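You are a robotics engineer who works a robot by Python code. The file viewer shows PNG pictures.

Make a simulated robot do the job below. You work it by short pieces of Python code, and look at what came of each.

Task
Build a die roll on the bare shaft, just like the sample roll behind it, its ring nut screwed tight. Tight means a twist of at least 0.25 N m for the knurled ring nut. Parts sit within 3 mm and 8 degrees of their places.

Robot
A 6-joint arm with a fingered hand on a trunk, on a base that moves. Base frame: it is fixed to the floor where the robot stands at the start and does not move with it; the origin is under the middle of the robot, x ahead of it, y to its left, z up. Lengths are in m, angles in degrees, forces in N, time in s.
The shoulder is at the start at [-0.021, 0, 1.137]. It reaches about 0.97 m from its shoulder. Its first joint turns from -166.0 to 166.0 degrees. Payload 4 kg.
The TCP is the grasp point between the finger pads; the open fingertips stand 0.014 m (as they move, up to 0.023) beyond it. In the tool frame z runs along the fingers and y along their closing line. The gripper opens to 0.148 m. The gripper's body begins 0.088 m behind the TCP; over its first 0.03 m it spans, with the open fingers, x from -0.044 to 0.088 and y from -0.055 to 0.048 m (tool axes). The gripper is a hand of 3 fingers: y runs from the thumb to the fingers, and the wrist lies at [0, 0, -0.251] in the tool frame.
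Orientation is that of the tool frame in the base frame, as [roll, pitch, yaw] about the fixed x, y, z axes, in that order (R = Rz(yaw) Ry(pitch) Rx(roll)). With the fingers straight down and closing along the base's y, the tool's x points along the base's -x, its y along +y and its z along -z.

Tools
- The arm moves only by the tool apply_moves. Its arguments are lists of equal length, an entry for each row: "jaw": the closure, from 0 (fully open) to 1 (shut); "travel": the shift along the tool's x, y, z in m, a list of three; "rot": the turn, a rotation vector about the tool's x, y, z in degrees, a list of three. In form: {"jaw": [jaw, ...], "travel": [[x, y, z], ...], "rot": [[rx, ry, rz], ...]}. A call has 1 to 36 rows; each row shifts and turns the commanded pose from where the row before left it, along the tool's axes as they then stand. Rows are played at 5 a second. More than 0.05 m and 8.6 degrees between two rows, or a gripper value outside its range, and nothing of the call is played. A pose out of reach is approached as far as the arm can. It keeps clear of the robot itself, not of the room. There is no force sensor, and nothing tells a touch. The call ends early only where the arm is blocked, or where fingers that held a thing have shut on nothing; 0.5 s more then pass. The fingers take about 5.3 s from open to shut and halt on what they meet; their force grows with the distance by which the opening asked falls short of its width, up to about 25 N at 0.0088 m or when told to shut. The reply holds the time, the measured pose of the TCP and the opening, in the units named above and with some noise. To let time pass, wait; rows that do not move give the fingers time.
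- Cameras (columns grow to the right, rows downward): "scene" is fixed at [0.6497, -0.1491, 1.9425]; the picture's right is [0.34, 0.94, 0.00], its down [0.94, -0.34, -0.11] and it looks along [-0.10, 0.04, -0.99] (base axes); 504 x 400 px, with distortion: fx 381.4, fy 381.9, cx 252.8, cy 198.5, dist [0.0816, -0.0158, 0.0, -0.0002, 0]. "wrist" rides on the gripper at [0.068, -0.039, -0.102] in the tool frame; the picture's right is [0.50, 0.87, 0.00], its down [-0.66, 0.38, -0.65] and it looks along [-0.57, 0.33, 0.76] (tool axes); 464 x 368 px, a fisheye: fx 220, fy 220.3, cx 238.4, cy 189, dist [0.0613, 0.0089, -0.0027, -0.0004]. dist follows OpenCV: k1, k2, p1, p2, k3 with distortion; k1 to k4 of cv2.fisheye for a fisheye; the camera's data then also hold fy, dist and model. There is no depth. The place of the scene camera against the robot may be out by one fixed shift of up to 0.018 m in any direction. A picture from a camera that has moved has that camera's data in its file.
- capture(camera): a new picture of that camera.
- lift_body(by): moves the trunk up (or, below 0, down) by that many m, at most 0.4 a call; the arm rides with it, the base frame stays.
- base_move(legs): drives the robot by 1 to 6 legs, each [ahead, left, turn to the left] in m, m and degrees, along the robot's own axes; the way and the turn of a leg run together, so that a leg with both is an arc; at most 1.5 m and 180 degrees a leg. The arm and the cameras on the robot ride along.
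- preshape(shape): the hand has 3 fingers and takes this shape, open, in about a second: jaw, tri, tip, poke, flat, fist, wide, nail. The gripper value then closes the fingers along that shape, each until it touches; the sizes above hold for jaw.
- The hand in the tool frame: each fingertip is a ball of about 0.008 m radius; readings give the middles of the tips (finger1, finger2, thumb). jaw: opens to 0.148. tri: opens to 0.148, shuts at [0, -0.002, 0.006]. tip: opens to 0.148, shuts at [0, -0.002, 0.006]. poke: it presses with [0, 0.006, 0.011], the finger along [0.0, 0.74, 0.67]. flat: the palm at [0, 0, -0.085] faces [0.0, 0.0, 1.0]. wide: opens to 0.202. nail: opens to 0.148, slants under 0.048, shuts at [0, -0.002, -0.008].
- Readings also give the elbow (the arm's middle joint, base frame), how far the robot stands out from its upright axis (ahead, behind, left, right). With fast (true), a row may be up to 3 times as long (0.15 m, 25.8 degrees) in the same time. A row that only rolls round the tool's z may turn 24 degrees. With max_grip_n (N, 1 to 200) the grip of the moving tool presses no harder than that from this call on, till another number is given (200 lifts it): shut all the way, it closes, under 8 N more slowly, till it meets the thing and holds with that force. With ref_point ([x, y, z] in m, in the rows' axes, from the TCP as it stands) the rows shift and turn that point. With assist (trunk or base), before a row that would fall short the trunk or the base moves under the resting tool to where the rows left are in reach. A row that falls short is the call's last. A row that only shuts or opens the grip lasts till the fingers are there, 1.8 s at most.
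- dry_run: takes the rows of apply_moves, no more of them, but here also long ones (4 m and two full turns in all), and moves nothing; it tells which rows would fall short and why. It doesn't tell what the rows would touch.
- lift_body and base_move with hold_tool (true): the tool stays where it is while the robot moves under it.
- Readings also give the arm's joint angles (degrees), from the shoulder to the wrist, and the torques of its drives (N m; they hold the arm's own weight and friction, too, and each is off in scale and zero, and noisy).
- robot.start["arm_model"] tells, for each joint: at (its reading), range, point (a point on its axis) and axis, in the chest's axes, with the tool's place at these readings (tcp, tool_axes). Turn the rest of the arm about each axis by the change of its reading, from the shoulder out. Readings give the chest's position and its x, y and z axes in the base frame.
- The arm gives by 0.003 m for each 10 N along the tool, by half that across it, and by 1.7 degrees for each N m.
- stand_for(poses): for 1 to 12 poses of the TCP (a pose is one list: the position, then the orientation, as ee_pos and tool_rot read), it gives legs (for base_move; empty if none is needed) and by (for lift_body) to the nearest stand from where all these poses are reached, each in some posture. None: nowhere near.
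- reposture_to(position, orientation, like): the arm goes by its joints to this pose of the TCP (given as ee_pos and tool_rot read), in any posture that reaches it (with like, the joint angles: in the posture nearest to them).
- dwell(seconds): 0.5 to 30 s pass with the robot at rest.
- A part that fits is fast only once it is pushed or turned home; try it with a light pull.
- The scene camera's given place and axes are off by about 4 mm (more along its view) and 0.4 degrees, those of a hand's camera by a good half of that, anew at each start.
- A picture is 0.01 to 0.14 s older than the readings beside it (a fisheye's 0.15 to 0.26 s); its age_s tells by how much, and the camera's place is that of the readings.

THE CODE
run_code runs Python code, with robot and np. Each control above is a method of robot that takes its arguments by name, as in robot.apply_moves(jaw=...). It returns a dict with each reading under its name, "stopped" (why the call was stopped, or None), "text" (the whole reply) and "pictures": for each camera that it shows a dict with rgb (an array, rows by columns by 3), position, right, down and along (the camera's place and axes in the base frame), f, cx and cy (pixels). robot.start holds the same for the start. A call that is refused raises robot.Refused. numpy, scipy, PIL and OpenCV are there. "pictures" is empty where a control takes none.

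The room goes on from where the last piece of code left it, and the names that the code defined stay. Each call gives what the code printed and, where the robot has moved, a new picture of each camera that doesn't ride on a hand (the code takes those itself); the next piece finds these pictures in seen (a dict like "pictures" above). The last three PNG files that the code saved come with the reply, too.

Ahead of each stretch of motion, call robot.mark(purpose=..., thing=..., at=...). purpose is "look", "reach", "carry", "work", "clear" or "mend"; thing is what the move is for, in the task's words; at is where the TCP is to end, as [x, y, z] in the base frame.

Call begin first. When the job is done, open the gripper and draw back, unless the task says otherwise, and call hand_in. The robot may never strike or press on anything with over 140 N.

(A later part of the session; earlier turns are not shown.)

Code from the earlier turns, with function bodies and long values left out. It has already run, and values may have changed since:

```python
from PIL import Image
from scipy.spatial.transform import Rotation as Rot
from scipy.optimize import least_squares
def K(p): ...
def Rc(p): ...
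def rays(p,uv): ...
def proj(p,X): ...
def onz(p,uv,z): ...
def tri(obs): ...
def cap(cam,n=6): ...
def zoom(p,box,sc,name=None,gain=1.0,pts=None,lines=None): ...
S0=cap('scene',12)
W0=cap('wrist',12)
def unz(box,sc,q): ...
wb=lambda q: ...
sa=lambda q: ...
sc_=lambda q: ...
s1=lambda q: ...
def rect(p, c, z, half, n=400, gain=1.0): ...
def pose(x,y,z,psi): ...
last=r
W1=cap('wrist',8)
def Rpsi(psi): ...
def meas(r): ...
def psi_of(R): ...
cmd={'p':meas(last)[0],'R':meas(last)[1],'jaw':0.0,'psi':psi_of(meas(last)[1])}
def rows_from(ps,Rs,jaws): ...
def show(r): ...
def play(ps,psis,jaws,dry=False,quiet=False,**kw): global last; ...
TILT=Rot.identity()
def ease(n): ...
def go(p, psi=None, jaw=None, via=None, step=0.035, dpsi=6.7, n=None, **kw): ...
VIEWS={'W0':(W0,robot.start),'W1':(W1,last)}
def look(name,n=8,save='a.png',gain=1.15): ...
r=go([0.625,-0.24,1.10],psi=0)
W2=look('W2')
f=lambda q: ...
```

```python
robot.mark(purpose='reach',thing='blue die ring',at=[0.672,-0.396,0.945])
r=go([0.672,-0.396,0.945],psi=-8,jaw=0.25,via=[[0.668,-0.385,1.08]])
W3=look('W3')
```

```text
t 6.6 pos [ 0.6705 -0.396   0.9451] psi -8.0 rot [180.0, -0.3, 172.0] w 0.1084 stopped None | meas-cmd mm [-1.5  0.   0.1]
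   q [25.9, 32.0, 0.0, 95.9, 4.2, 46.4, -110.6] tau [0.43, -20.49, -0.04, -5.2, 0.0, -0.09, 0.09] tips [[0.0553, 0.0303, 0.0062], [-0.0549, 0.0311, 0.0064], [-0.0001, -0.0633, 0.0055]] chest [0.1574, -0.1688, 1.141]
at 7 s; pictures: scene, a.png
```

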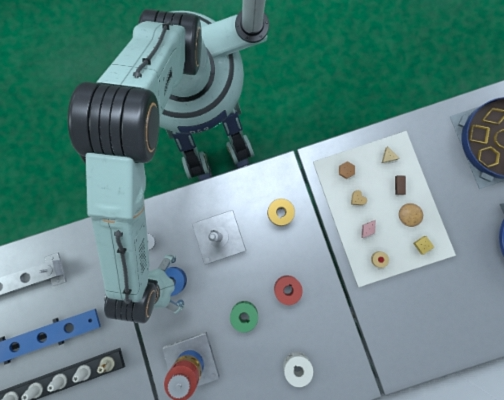

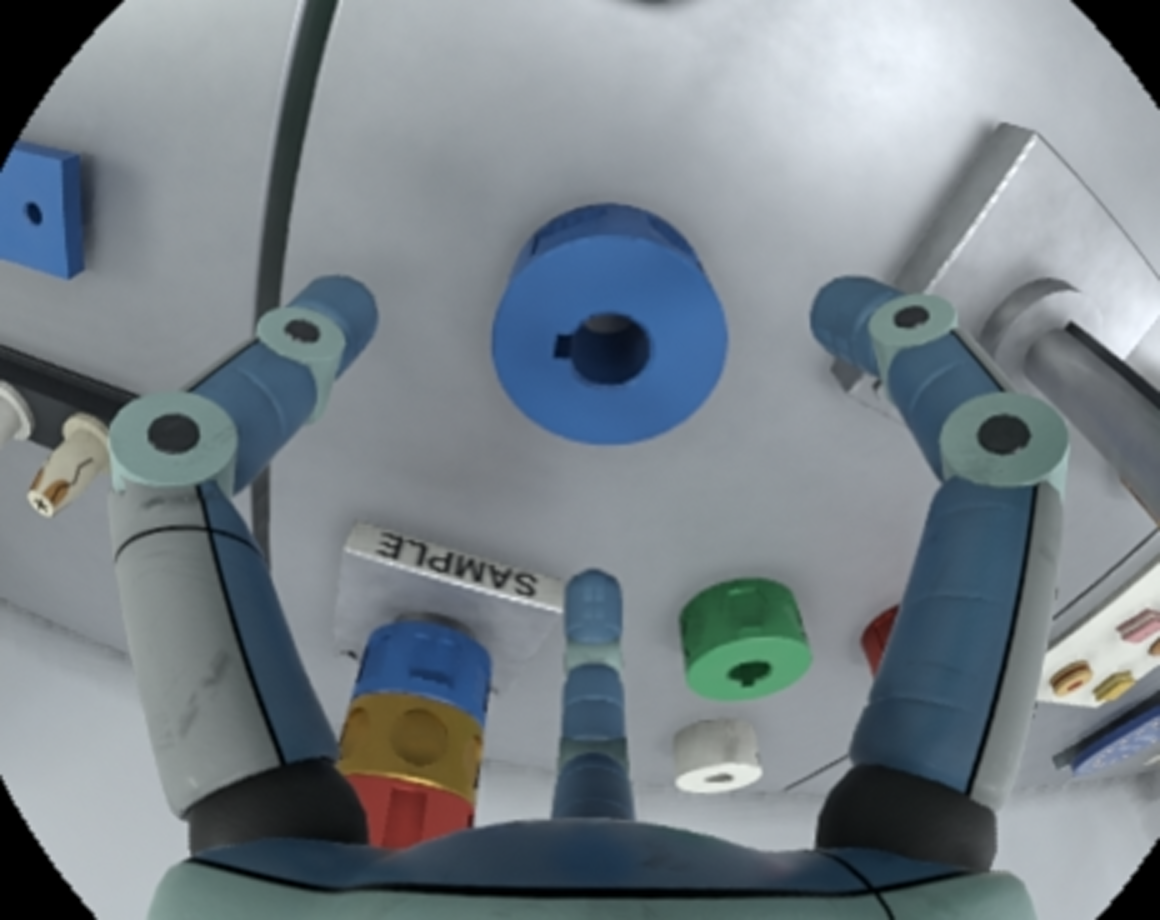

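```python
from scipy.ndimage import map_coordinates, gaussian_filter1d
a=zoom(W3,(125,230,215,345),9,None,1.6); Image.fromarray(a[::-1,::-1]).save('a.png')
zoom(W3,(190,75,298,185),9,'b.png',1.6)
def circ(c,r,a=None,n=72):
    a=np.radians(np.linspace(0,360,n+1) if a is None else np.array(a,float))
    return np.c_[c[0]+r*np.cos(a),c[1]+r*np.sin(a),np.full(len(a),c[2])]
def samp(p,uv):
    return np.stack([map_coordinates(p['rgb'][...,k].astype(float),[uv[...,1],uv[...,0]],order=3,mode='nearest') for k in range(3)],-1)
def edges(p,X,Tn,w=3.0,thr=4):
    # X model points, Tn tangent dirs (3D). returns subpixel edge points, strength
    u=proj(p,X); t=proj(p,X+Tn*1e-4)-u; t/=np.linalg.norm(t,axis=1)[:,None]; nrm=np.c_[-t[:,1],t[:,0]]
    s=np.arange(-w-1,w+1.001,.1); uv=u[:,None]+s[None,:,None]*nrm[:,None]
    I=(samp(p,uv)*2+samp(p,uv+t[:,None]*.7)+samp(p,uv-t[:,None]*.7))/4
    g=np.linalg.norm(gaussian_filter1d(I,4,axis=1,order=1),axis=2)*10
    g=g[:,10:-10]; s=s[10:-10]; i=g.argmax(1); ok=(i>0)&(i<len(s)-1)&(g.max(1)>thr)
    return u+s[i][:,None]*nrm,ok
def cedges(p,c,r,a,**k):
    a=np.array(a,float); ar=np.radians(a)
    e,ok=edges(p,circ(c,r,a),np.c_[-np.sin(ar),np.cos(ar),0*ar],**k); return e[ok]
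def fitcirc(p,c,r,a=None,w=3,it=3,fixr=False,thr=4):
    c=np.array(c,float); a=np.arange(0,360,4) if a is None else a
    for k in range(it):
        e=cedges(p,c,r,a,w=w if k==0 else 1.5,thr=thr); X=onz(p,e,c[2])
        s=least_squares(lambda v:np.hypot(X[:,0]-v[0],X[:,1]-v[1])-(r if fixr else v[2]),[c[0],c[1],r],loss='cauchy',f_scale=2e-4,x_scale=1e-3)
        c[:2]=s.x[:2]
        if not fixr: r=s.x[2]
    return c,r,e,np.median(np.abs(s.fun))
for z in(.884,.889,.894):
  for nm,W,uv in[('W0',W0,wb((120,455))),('W1',W1,f((182,66))),('W2',W2,f((318,168))),('W3',W3,f((610,348)))]:
    c=onz(W,uv,z)[0]
    c1,r1,e,m=fitcirc(W,c,.0375); c2,r2,e2,m2=fitcirc(W,c,.013,a=np.arange(-50,250,6))
    print(z,nm,c1.round(4),round(r1,4),round(m*1e3,2),'|',c2.round(4),round(r2,4),round(m2*1e3,2))
```

```text
0.884 W0 [ 0.6766 -0.4014  0.884 ] 0.0376 0.42 | [ 0.6766 -0.4021  0.884 ] 0.0119 0.23
0.884 W1 [ 0.6715 -0.3958  0.884 ] 0.0375 0.24 | [ 0.6714 -0.3959  0.884 ] 0.0127 0.02
0.884 W2 [ 0.6734 -0.3987  0.884 ] 0.0378 0.15 | [ 0.6727 -0.398   0.884 ] 0.0129 0.16
0.884 W3 [ 0.6746 -0.3894  0.884 ] 0.0392 0.08 | [ 0.6743 -0.3897  0.884 ] 0.0135 0.1
0.889 W0 [ 0.6731 -0.3963  0.889 ] 0.0372 0.36 | [ 0.673  -0.3972  0.889 ] 0.012 0.16
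0.889 W1 [ 0.6701 -0.3923  0.889 ] 0.0371 0.23 | [ 0.67   -0.3924  0.889 ] 0.0125 0.02
0.889 W2 [ 0.6715 -0.3968  0.889 ] 0.0372 0.15 | [ 0.6709 -0.3962  0.889 ] 0.0127 0.17
0.889 W3 [ 0.6722 -0.3906  0.889 ] 0.038 0.08 | [ 0.6719 -0.3908  0.889 ] 0.013 0.09
0.894 W0 [ 0.6695 -0.3911  0.894 ] 0.0368 0.37 | [ 0.6695 -0.392   0.894 ] 0.0119 0.23
0.894 W1 [ 0.6687 -0.3888  0.894 ] 0.0367 0.23 | [ 0.6686 -0.3889  0.894 ] 0.0124 0.02
0.894 W2 [ 0.6696 -0.395   0.894 ] 0.0366 0.14 | [ 0.669  -0.3944  0.894 ] 0.0125 0.16
0.894 W3 [ 0.6698 -0.3917  0.894 ] 0.0368 0.08 | [ 0.6695 -0.3919  0.894 ] 0.0126 0.09
at 7 s; pictures: a.png, b.png
```

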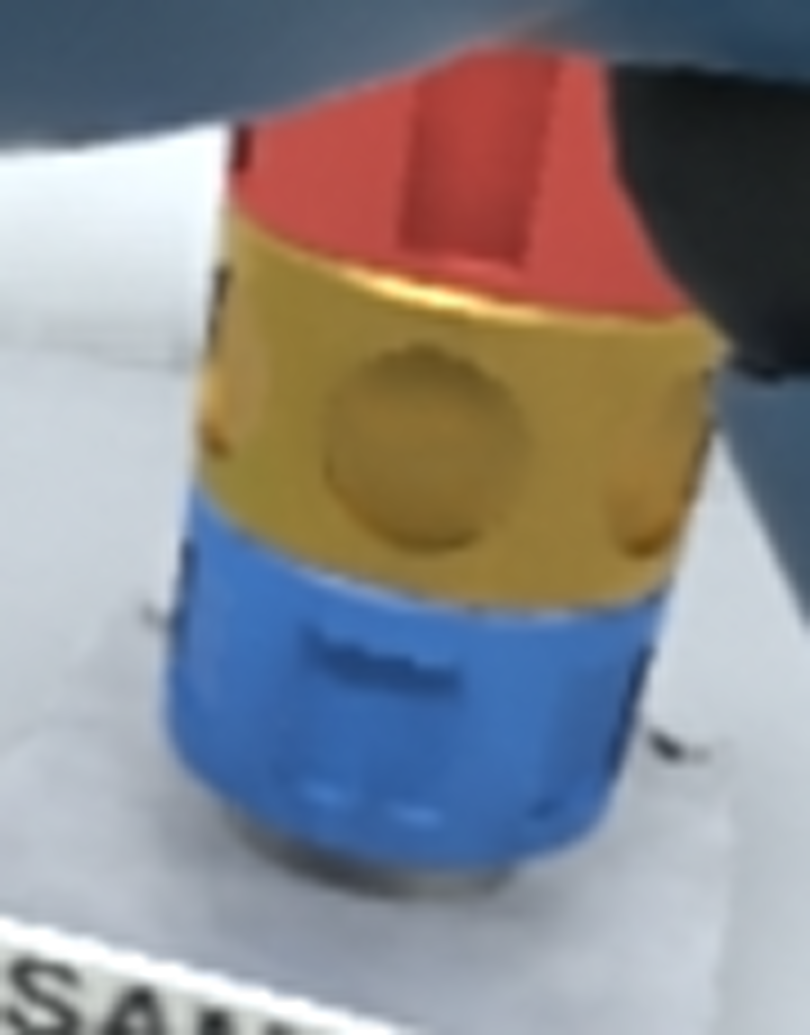

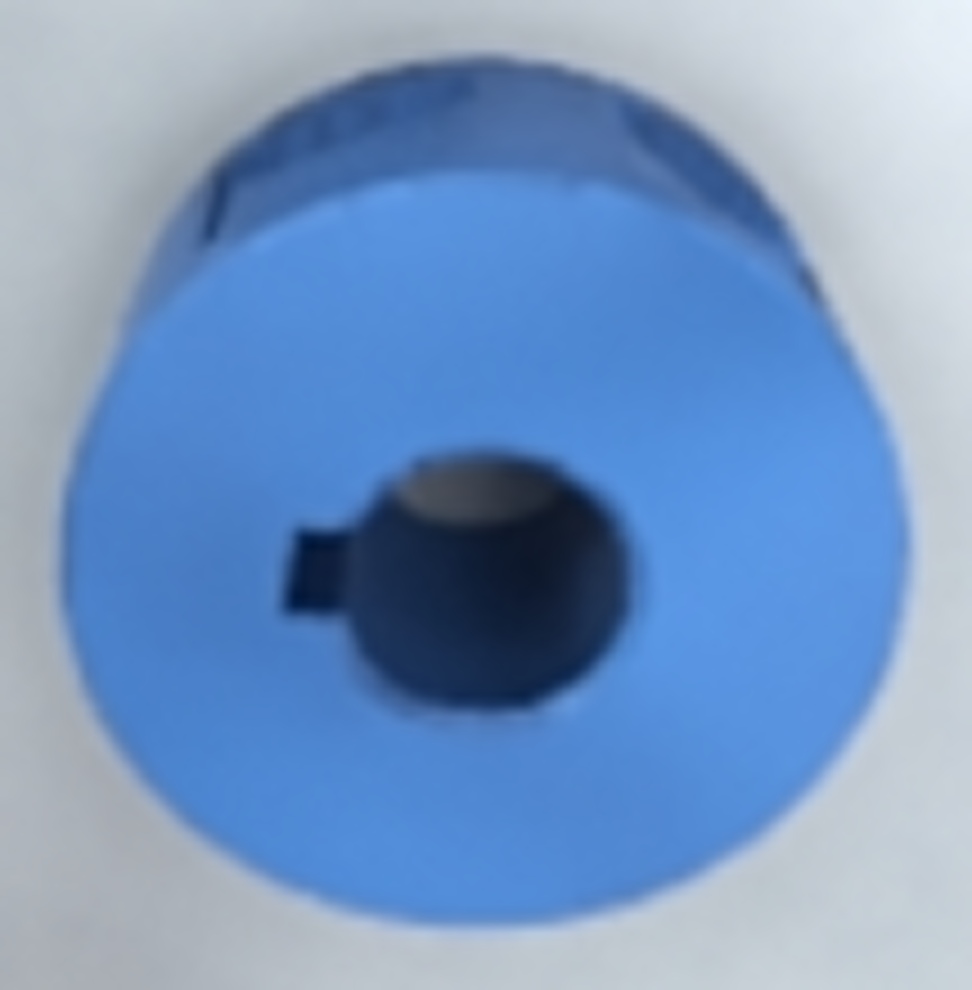

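```python
def keyway(p,c,a0,rh=.0126,verbose=False):
    # fit side walls of the notch
    a=a0; hw=.0042
    for it in range(4):
        d=np.array([np.cos(np.radians(a)),np.sin(np.radians(a)),0]); n=np.array([-d[1],d[0],0])
        rr=np.linspace(rh+.0013,rh+.0035,6); off=[]; E=[]
        for sg in(1,-1):
            X=c+rr[:,None]*d+sg*hw*n
            e,ok=edges(p,X,np.tile(d,(6,1)),w=2.5 if it==0 else 1.5); Y=onz(p,e[ok],c[2]); off.append(np.median((Y-c)@n)); E.append(e[ok])
        hw=(off[0]-off[1])/2; a+=np.degrees((off[0]+off[1])/2/rr.mean())
    return a,2*hw,np.vstack(E)
for nm,W in[('W2',W2),('W3',W3)]:
    c1,r1,e,m=fitcirc(W,[.6697,-.393,.894],.037,w=5); print(nm,c1,keyway(W,c1,-79)[:2])
c1,r1,e,m=fitcirc(S0,onz(S0,s1((271,549)),.894)[0],.037); print(c1,r1)
for k,(W,r) in VIEWS.items():
    p,R=meas(r); print(k,R.inv().apply(W['position']-p).round(4),R.inv().apply(Rc(W)).round(4).tolist())
tips=np.array(last['fingertips']); p,R=meas(last); T=p+R.apply(tips)
def ball(W,X,r):
    d=X-W['position']; d/=np.linalg.norm(d); u=np.cross(d,[0,0,1.]); u/=np.linalg.norm(u); v=np.cross(d,u); a=np.linspace(0,2*np.pi,50)[:,None]
    return proj(W,X+r*(np.cos(a)*u+np.sin(a)*v))
zoom(W3,(90,70,390,280),4,'a.png',1.3,lines=[ball(W3,X,.008) for X in T])
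c1,r1,e,m=fitcirc(W3,[.6697,-.392,.894],.037)
Image.fromarray(rect(W3,c1,c1[2],.045,900,1.5)).save('b.png')
```

```text
W2 [ 0.66963873 -0.39500567  0.894     ] (np.float64(-75.8881101535165), np.float64(0.007968205640167763))
W3 [ 0.66981857 -0.39169232  0.894     ] (np.float64(-74.79478523495915), np.float64(0.007975038332652666))
[ 0.67981769 -0.39651844  0.894     ] 0.037103618892357325
W0 [ 0.0692 -0.0387 -0.1015] [[0.5002, 0.8659, -0.0006], [-0.6561, 0.3786, -0.6528], [-0.565, 0.3269, 0.7575]]
W1 [ 0.0681 -0.0381 -0.1023] [[0.5004, 0.8658, -0.0013], [-0.6565, 0.3785, -0.6525], [-0.5644, 0.3274, 0.7578]]
W2 [ 0.0699 -0.0407 -0.1017] [[0.5014, 0.8652, 0.0027], [-0.6529, 0.3804, -0.655], [-0.5677, 0.3266, 0.7556]]
W3 [ 0.0696 -0.0399 -0.1006] [[0.4991, 0.8665, -0.0003], [-0.6549, 0.377, -0.655], [-0.5675, 0.3271, 0.7556]]
at 7 s; pictures: a.png, b.png
```

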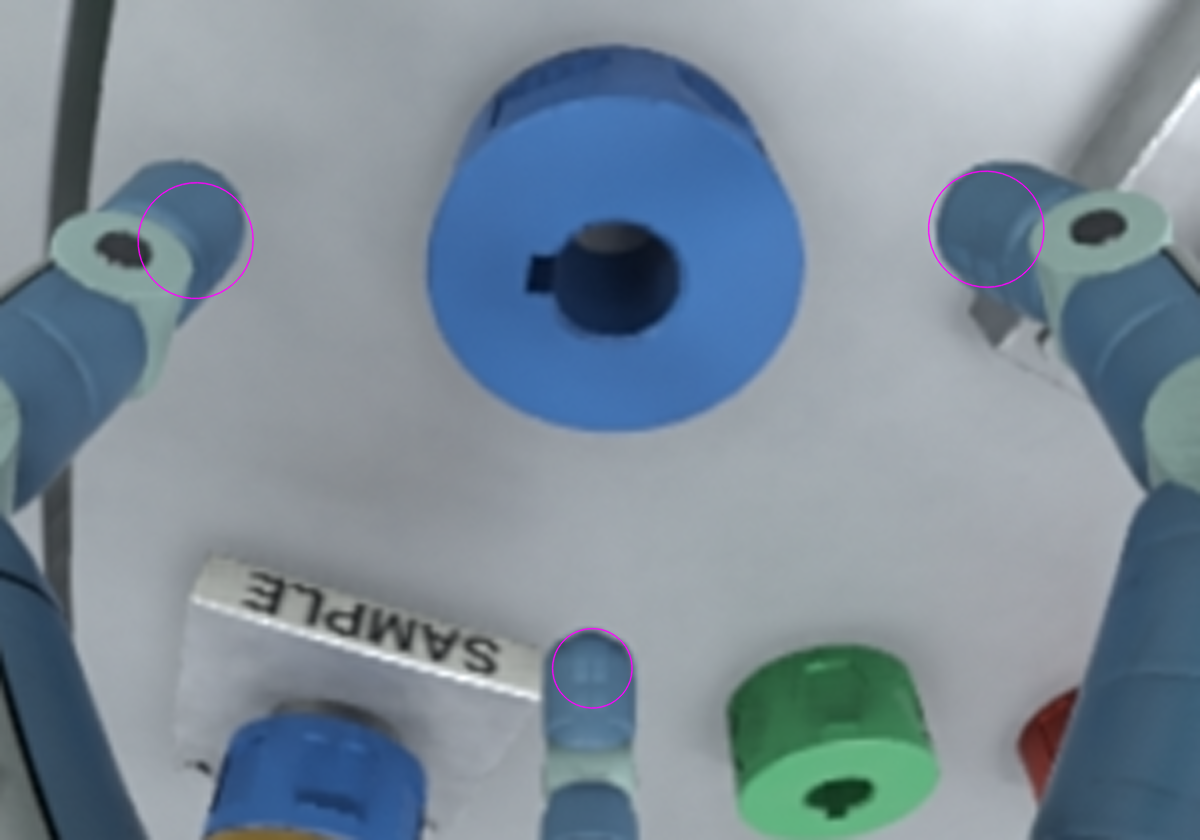

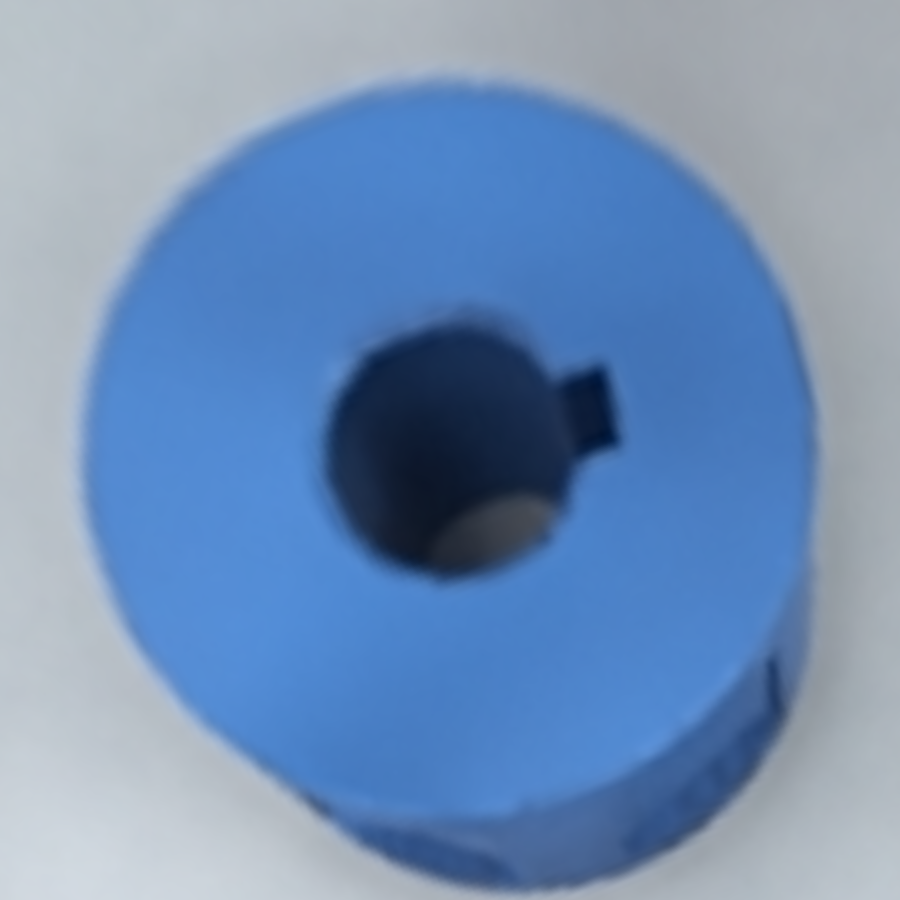

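```python
HE_t=np.array([0.068,-0.0393,-0.102]); HE_R=Rot.from_matrix(np.mean([meas(r)[1].inv().apply(Rc(W)) for W,r in VIEWS.values()],0).T)
def camtcp(W):
    R=Rot.from_matrix(Rc(W).T)*HE_R.inv(); return W['position']-R.apply(HE_t),R
for k,(W,r) in VIEWS.items():
    p,R=camtcp(W); print(k,p.round(4),R.as_euler('xyz',degrees=True).round(2),r['ee_pos'],r['tool_rot'])
robot.mark(purpose='reach',thing='blue die ring',at=[0.671,-0.3915,0.889])
r=go([0.671,-0.3915,0.889],psi=-15,jaw=0.36,step=.02)
W4=look('W4',save='b.png')
p,R=camtcp(W4); print(p.round(4),R.as_euler('xyz',degrees=True).round(2))
for z in(.891,.894,.897):
    c1,r1,e,m=fitcirc(W4,onz(W4,proj(W4,[.6697,-.392,.894]),z)[0],.037,w=7); print(c1,r1,m)
```

```text
W0 [0.39   0.1602 1.2846] [-1.8e+02  1.1e-01  1.8e+02] [0.3914, 0.1596, 1.2852] [180.0, 0.2, 180.0]
W1 [ 0.5965 -0.0051  1.2848] [ 1.7998e+02  7.0000e-02 -1.7989e+02] [0.5968, -0.0064, 1.2846] [180.0, 0.2, -179.9]
W2 [ 0.6218 -0.2411  1.1016] [ 1.7988e+02  5.0000e-02 -1.7983e+02] [0.6235, -0.2396, 1.1018] [179.8, -0.1, -179.9]
W3 [ 0.669  -0.3964  0.9439] [179.93  -0.23 171.92] [0.6705, -0.396, 0.9451] [180.0, -0.3, 172.0]
t 7.7 pos [ 0.6713 -0.3935  0.8892] psi -14.9 rot [179.9, 0.2, 165.1] w 0.0908 stopped None | meas-cmd mm [ 0.3 -2.   0.2]
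   q [25.2, 37.3, 0.0, 97.0, 4.7, 39.5, -103.7] tau [0.48, -21.51, -0.4, -4.56, 0.07, -0.11, 0.02] tips [[0.0445, 0.026, 0.0062], [-0.0459, 0.0266, 0.0056], [0.0003, -0.0544, 0.0057]] chest [0.1575, -0.1688, 1.141]
[ 0.6717 -0.3926  0.8894] [1.7991e+02 5.0000e-02 1.6504e+02]
[ 0.67416818 -0.39100471  0.891     ] 0.038259053931738375 7.83000640256458e-05
[ 0.67181953 -0.39166922  0.894     ] 0.03711667275735406 6.804073193267257e-05
[ 0.66947373 -0.39233262  0.897     ] 0.03597340989598069 6.602660962852155e-05
at 8 s; pictures: scene, b.png
```

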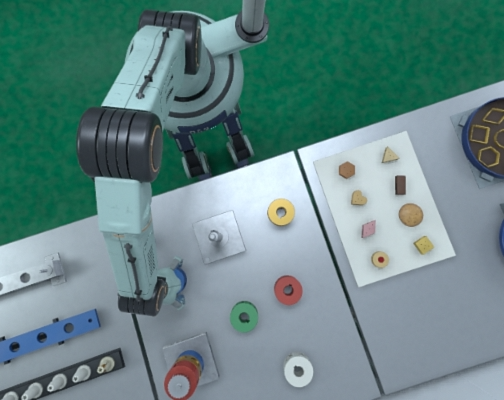

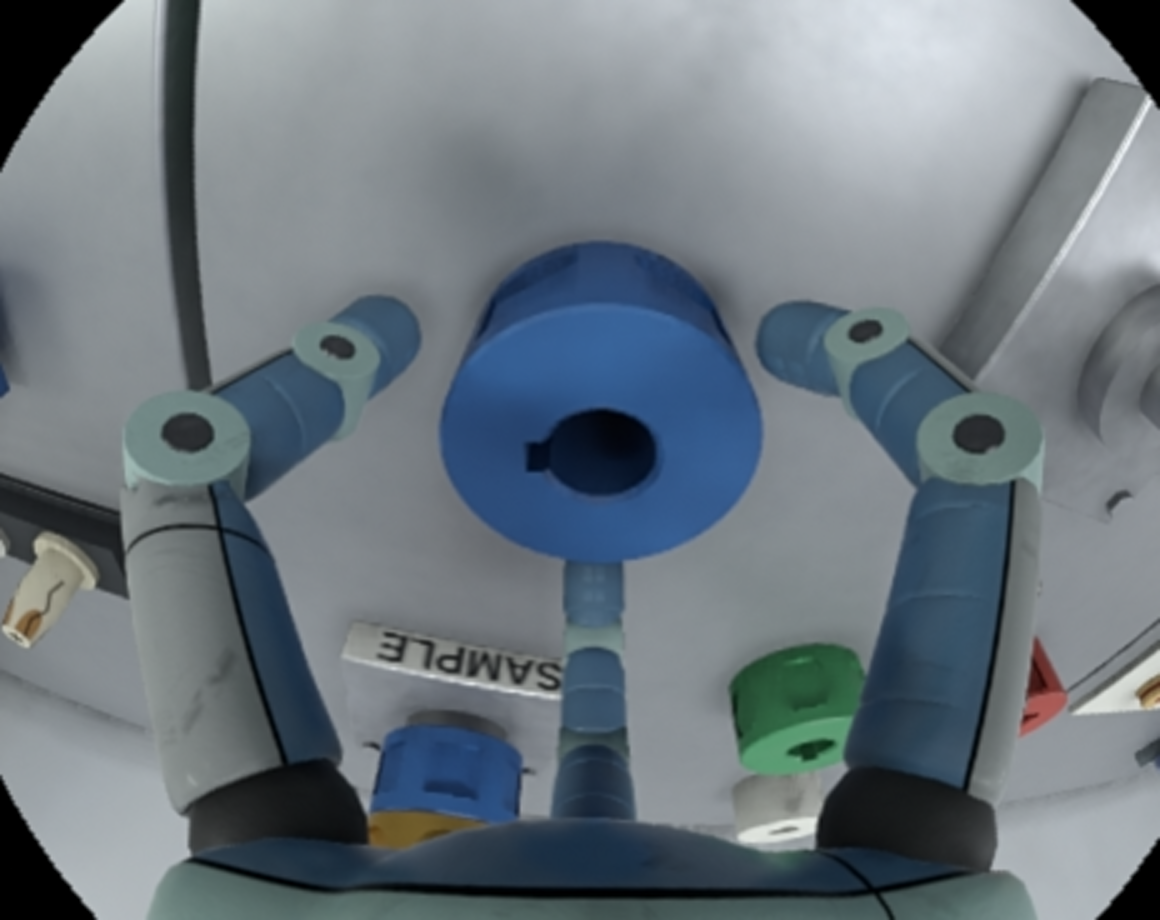

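```python
def grip(j,n=1,**kw):
    global last
    r=robot.apply_moves(jaw=[float(j)]*n,travel=[[0,0,0]]*n,rot=[[0,0,0]]*n,**kw); last=r; cmd['jaw']=j; show(r)
    if r['stopped']: print(r['text'])
    return r
def handview(W,psi=0):
    # same picture, but in a frame with the TCP at the origin and the hand at yaw psi
    V=dict(W); R=Rpsi(psi); M=(R*HE_R).as_matrix().T
    V.update(position=R.apply(HE_t),right=M[0],down=M[1],along=M[2]); return V
def inhand(W,a0,R0=.037,z0=.005,w=8,c0=(0,0)):
    V=handview(W); c,r_,e,m=fitcirc(V,[c0[0],c0[1],z0],R0,w=w,it=4)
    c=V['position']+(c-V['position'])*R0/r_
    d=rays(V,e)
    def res(v):
        n=np.array([v[3],v[4],1.]); n/=np.linalg.norm(n); t=((v[:3]-V['position'])@n)/(d@n)
        return np.linalg.norm(V['position']+d*t[:,None]-v[:3],axis=1)-R0
    s=least_squares(res,np.r_[c,0,0],loss='cauchy',f_scale=2e-4,x_scale=[1e-3]*3+[1e-2]*2)
    ch,rh,eh,mh=fitcirc(V,c,.0126,a=a0+np.arange(30,331,5))
    a,wd,ek=keyway(V,c,a0)
    print('in hand (psi=0 axes) mm',(c*1e3).round(2),'res',round(m*1e3,2),'tilt',np.degrees(s.x[3:]).round(2),'hole',(ch*1e3).round(2),round(rh*1e3,2),'keyway',round(a,2),round(wd*1e3,2))
    return c,a,np.vstack([e,eh,ek])
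inhand(W4,-60)
robot.mark(purpose='reach',thing='blue die ring',at=[0.671,-0.3915,0.889])
r=grip(0.62)
W5=look('W5',save=None)
c,a,e=inhand(W5,-60)
zoom(W5,(120,80,360,260),5,'a.png',1.4,pts=e)
```

```text
in hand (psi=0 axes) mm [-0.27  0.87  4.85] res 0.08 tilt [-0.33 -0.01] hole [-0.58  0.62  4.85] 12.59 keyway -58.72 8.65
t 8.9 pos [ 0.6713 -0.3935  0.8887] psi -14.8 rot [179.9, 0.2, 165.2] w 0.0673 stopped None | meas-cmd mm [ 0.3 -2.  -0.3]
   q [25.2, 37.3, 0.0, 97.1, 4.8, 39.4, -103.8] tau [0.45, -20.51, -0.28, -5.05, 0.16, 0.07, -0.02] tips [[0.037, 0.0209, 0.0053], [-0.0363, 0.02, 0.0064], [-0.0004, -0.0398, 0.0048]] chest [0.1574, -0.1688, 1.141]
in hand (psi=0 axes) mm [-0.46  0.15  5.6 ] res 0.1 tilt [-0.29 -0.02] hole [-0.73 -0.12  5.6 ] 12.58 keyway -59.28 8.63
at 9 s; pictures: scene, a.png
```

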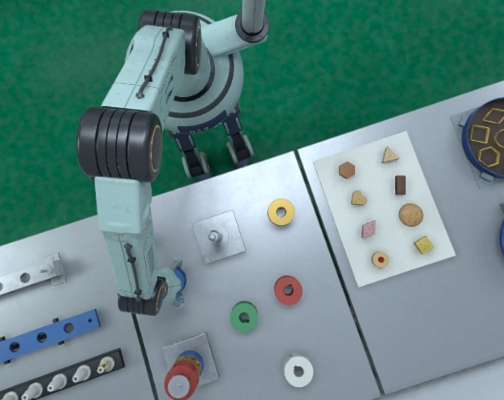

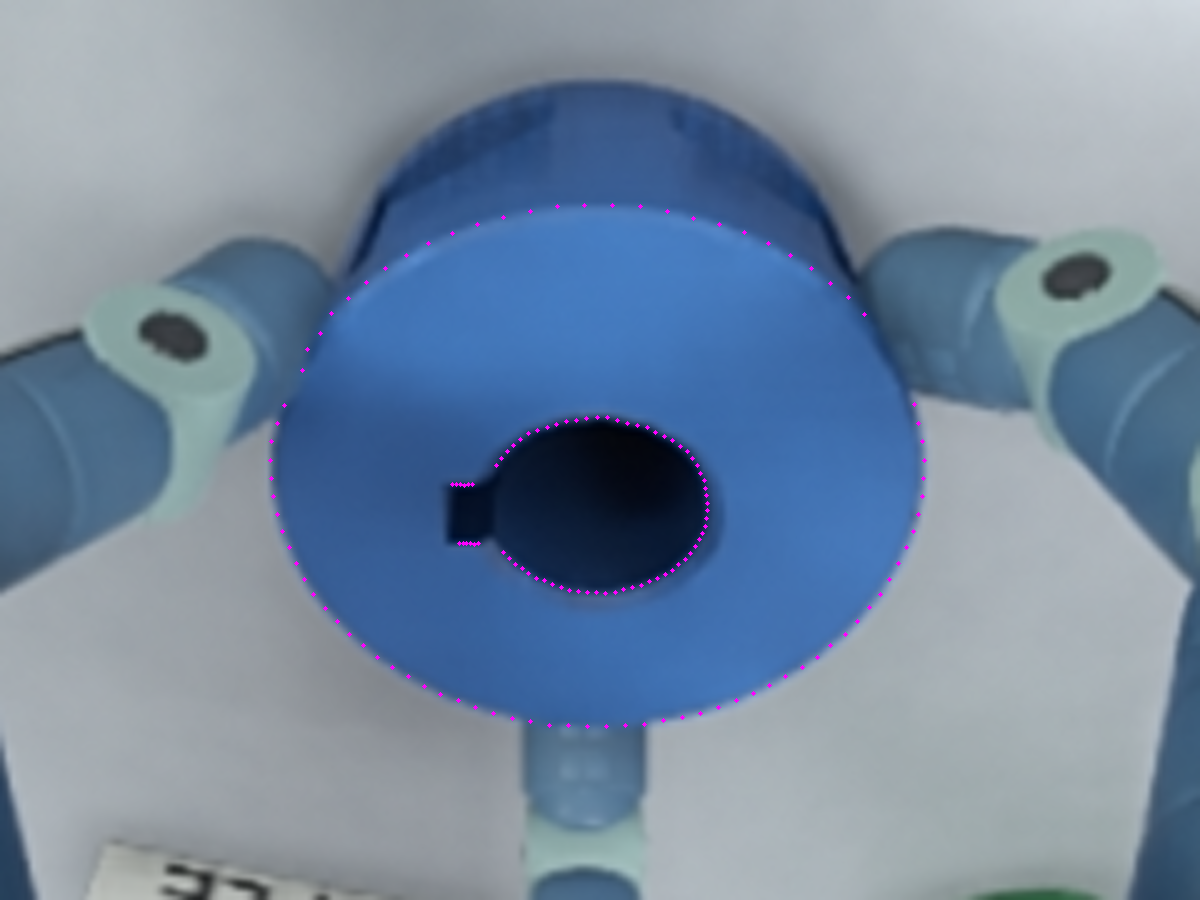

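```python
z2=lambda q:unz((215,45),13,q)
# ring height from its bottom edge
V=handview(W5)
best=[]
for h in np.arange(.036,.049,.002):
    cb,rb,e,m=fitcirc(V,c-[0,0,h],.037,a=np.arange(170,251,4),w=4,fixr=True); best.append((round(h,3),((cb-c)[:2]*1e3).round(2)))
print(best)
for z in(.866,.870):
    print(z,onz(W2,[f((585,36)),f((760,153)),z2((555,1000)),f((482,211))],z).round(4).tolist())
def shaftlines(W,cx,cy,zp,zc,zs,zt,zk,ka,rs=.012,rt=.006,rc=.028,hp=.06,kw=.003,kr=.016):
    L=[proj(W,circ([cx,cy,z],r)) for z,r in[(zc,rc),(zc,rs),(zs,rs),(zs,rt),(zt,rt)]]
    d=np.array([np.cos(np.radians(ka)),np.sin(np.radians(ka)),0]); n=np.array([-d[1],d[0],0]); o=np.array([cx,cy,0]); Z=np.array([0,0,1.])
    def seg(P): return proj(W,np.vstack([np.linspace(a,b,10) for a,b in zip(P[:-1],P[1:])]))
    L.append(seg([o+zp*Z+hp*(a*d+b*n) for a,b in[(1,1),(1,-1),(-1,-1),(-1,1),(1,1)]]))
    L.append(seg([o+kr*d+s_*kw*n+z*Z for s_,z in[(1,zc),(1,zk),(-1,zk),(-1,zc),(1,zc)]]))
    return L
print('collar',onz(W2,z2((422,345)),.878),'shoulder',[onz(W2,z2((503,722)),z).round(4) for z in(1.0,1.005,1.01)],'stud',[onz(W2,z2((517,857)),z).round(4) for z in(1.025,1.03,1.035)])
par=(.6005,-.237,.868,.878,1.005,1.031,.99,178.5)
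zoom(W2,(185,5,310,130),8,'a.png',1.2,lines=shaftlines(W2,*par))
zoom(W0,(10,40,100,115),12,'b.png',1.2,lines=shaftlines(W0,.6005,-.2335,*par[2:]))
zoom(W1,(95,0,195,60),12,'c.png',1.2)
```

```text
[(np.float64(0.036), array([-0.98, -0.61])), (np.float64(0.038), array([-0.48, -0.36])), (np.float64(0.04), array([-0.03, -0.05])), (np.float64(0.042), array([0.45, 0.28])), (np.float64(0.044), array([0.94, 0.56])), (np.float64(0.046), array([1.41, 0.88])), (np.float64(0.048), array([1.88, 1.2 ]))]
0.866 [[0.5421, -0.2945, 0.866], [0.5444, -0.1752, 0.866], [0.6645, -0.1802, 0.866], [0.6598, -0.2991, 0.866]]
0.87 [[0.5422, -0.2943, 0.87], [0.5445, -0.1765, 0.87], [0.6632, -0.1814, 0.87], [0.6586, -0.2989, 0.87]]
collar [[ 0.60107328 -0.23879686  0.878     ]] shoulder [array([[ 0.6039, -0.2353,  1.    ]]), array([[ 0.6026, -0.2364,  1.005 ]]), array([[ 0.6014, -0.2375,  1.01  ]])] stud [array([[ 0.6051, -0.2352,  1.025 ]]), array([[ 0.6036, -0.2365,  1.03  ]]), array([[ 0.6022, -0.2378,  1.035 ]])]
at 9 s; pictures: a.png, b.png, c.png
```

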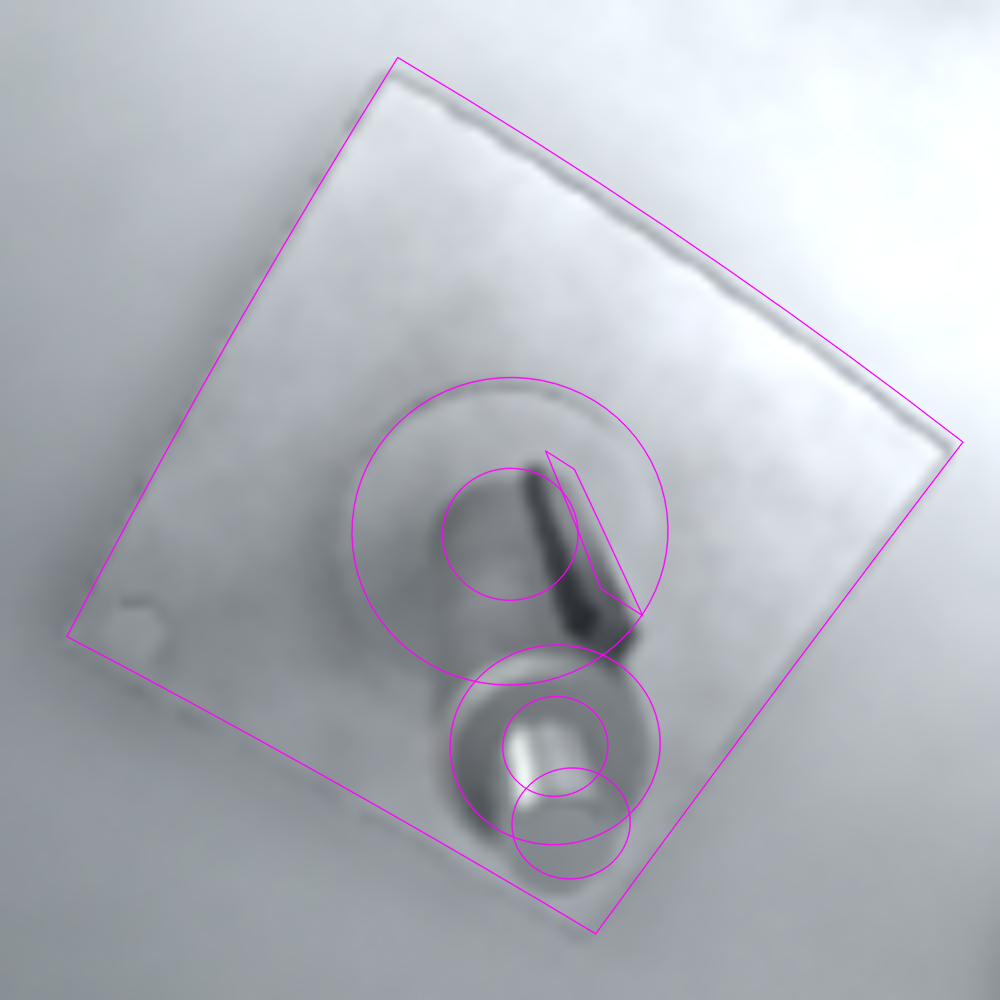

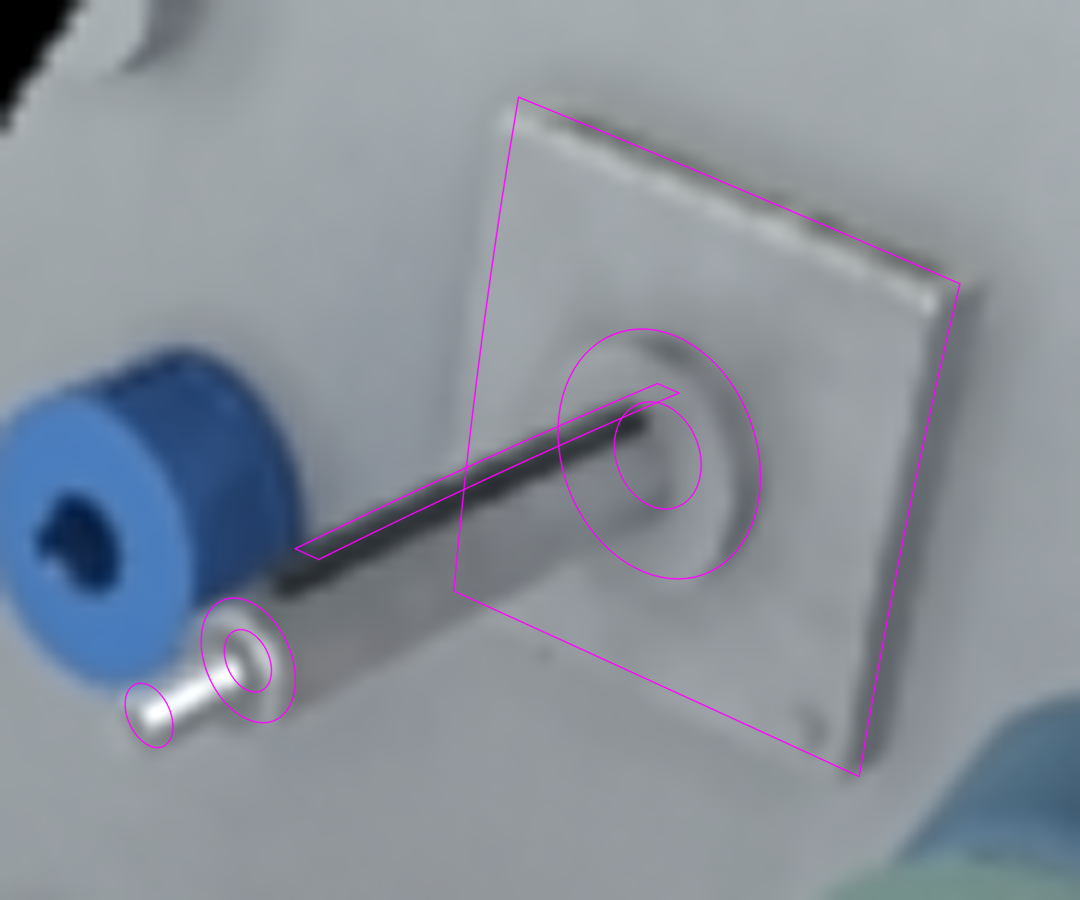

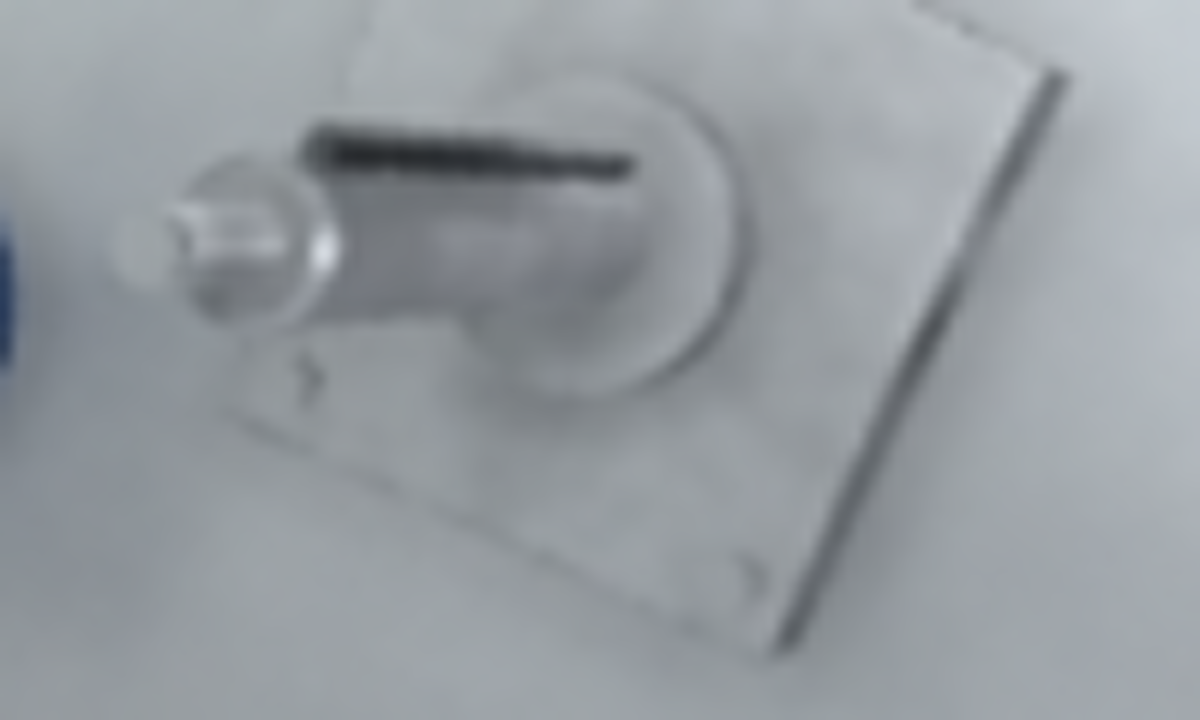

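```python
robot.mark(purpose='carry',thing='blue die ring',at=[0.610,-0.295,1.088])
r=go([0.610,-0.295,1.088],psi=-123,via=[[0.671,-0.3915,1.0],[0.665,-0.385,1.088]])
W6=look('W6')
c,a,e=inhand(W6,-60)
p,R=camtcp(W6); print(p.round(4),R.as_euler('xyz',degrees=True).round(2))
```

```text
t 11.2 pos [ 0.6588 -0.3744  1.0397] psi -77.2 rot [179.9, 0.1, 102.8] w 0.0906 stopped stopped in row 10: the held thing left the tool; the commanded pose is now the measured one | meas-cmd mm [ 48.8 -79.4 -48.3]
   q [24.7, 21.3, 0.0, 96.4, 3.4, 56.0, -39.2] tau [0.62, -17.47, -0.23, -6.4, 0.12, 0.06, -0.03] tips [[0.0267, 0.0149, 0.005], [-0.0263, 0.0146, 0.0056], [0.0004, -0.0342, 0.0055]] chest [0.1571, -0.1685, 1.1409]
t: 11.2
ee_pos: [0.6588, -0.3744, 1.0397]
tool_rot: [179.9, 0.1, 102.8]
width: 0.0906
shape: jaw
fingertips: [[0.0267, 0.0149, 0.005], [-0.0263, 0.0146, 0.0056], [0.0004, -0.0342, 0.0055]]
joint angles: [24.7, 21.3, 0.0, 96.4, 3.4, 56.0, -39.2]
joint torques: [0.62, -17.47, -0.23, -6.4, 0.12, 0.06, -0.03]
elbow: [0.3813, -0.239, 1.4508]
joints allow a turn about the tool's z of: [210.0, -130.0]
trunk travel left (down, up): [-0.286, 0.031]
robot x, y, heading: [0.2069, -0.1702, 0.2]
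stands out: [0.507, 0.27, 0.361, 0.265]
chest position: [0.1571, -0.1685, 1.1409]
chest axes: [[0.9928, 0.0015, -0.1195], [-0.0016, 1.0, -0.0002], [0.1195, 0.0004, 0.9928]]
stopped in row 10: the held thing left the tool; the commanded pose is now the measured one
in hand (psi=0 axes) mm [5.13 2.69 0.72] res 0.19 tilt [ 0.17 -0.38] hole [5.93 4.26 0.72] 13.34 keyway -57.09 6.06
[ 0.6586 -0.3753  1.0375] [1.7995e+02 3.0000e-02 1.0292e+02]
at 11 s; pictures: scene, a.png
```

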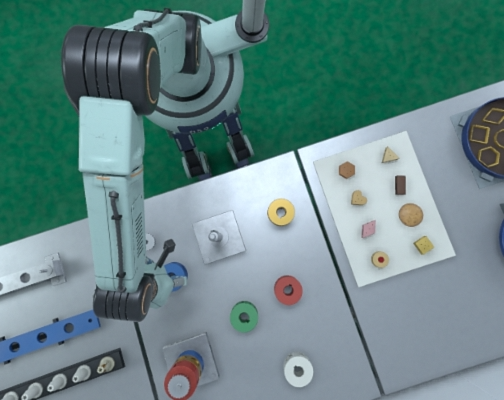

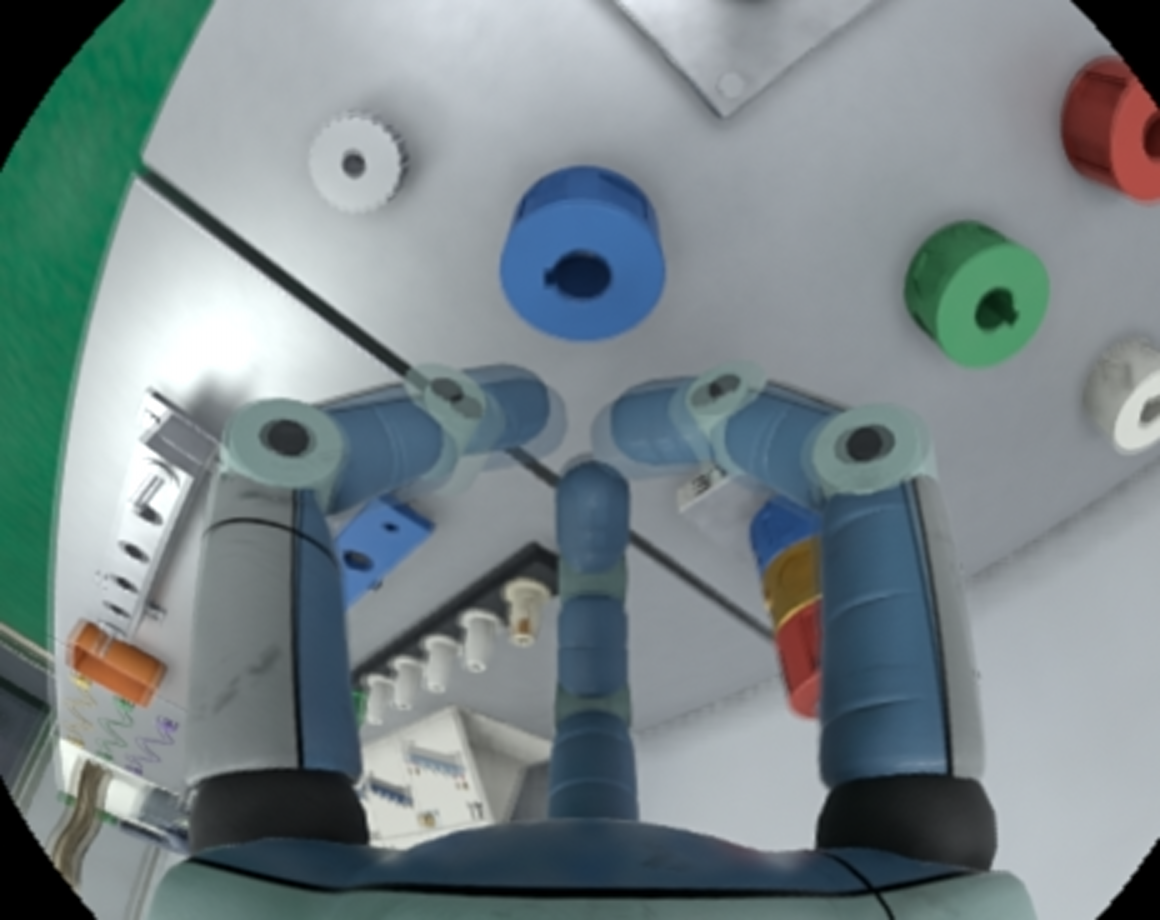

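```python
def sync(r=None):
    p,R=meas(r or last); a=psi_of(R); a+=360*np.round((cmd['psi']-a)/360); cmd.update(p=p,R=R,psi=a)
sync()
W6=look('W6')
S1=cap('scene',10)
p,R=camtcp(W6); print(p.round(4),R.as_euler('xyz',degrees=True).round(2))
c1,r1,e,m=fitcirc(W6,onz(W6,f((583,274)),.894)[0],.037,w=4); print(c1,r1,m)
k=onz(W6,f((549,280)),.894)[0]-c1; a0=np.degrees(np.arctan2(k[1],k[0])); print(a0,keyway(W6,c1,a0)[:2])
Image.fromarray(rect(W6,c1,c1[2],.045,700,1.5)).save('b.png')
Image.fromarray(np.hstack([zoom(S0,(110,160,370,400),2.5),zoom(S1,(110,160,370,400),2.5)])).save('c.png')
```

```text
[ 0.6587 -0.3754  1.0375] [1.7996e+02 3.0000e-02 1.0284e+02]
[ 0.65836772 -0.38374267  0.894     ] 0.03681946135377087 0.0001276042307191
-107.90181764219443 (np.float64(-105.49851188587726), np.float64(0.007018614123560305))
at 11 s; pictures: a.png, b.png, c.png
```

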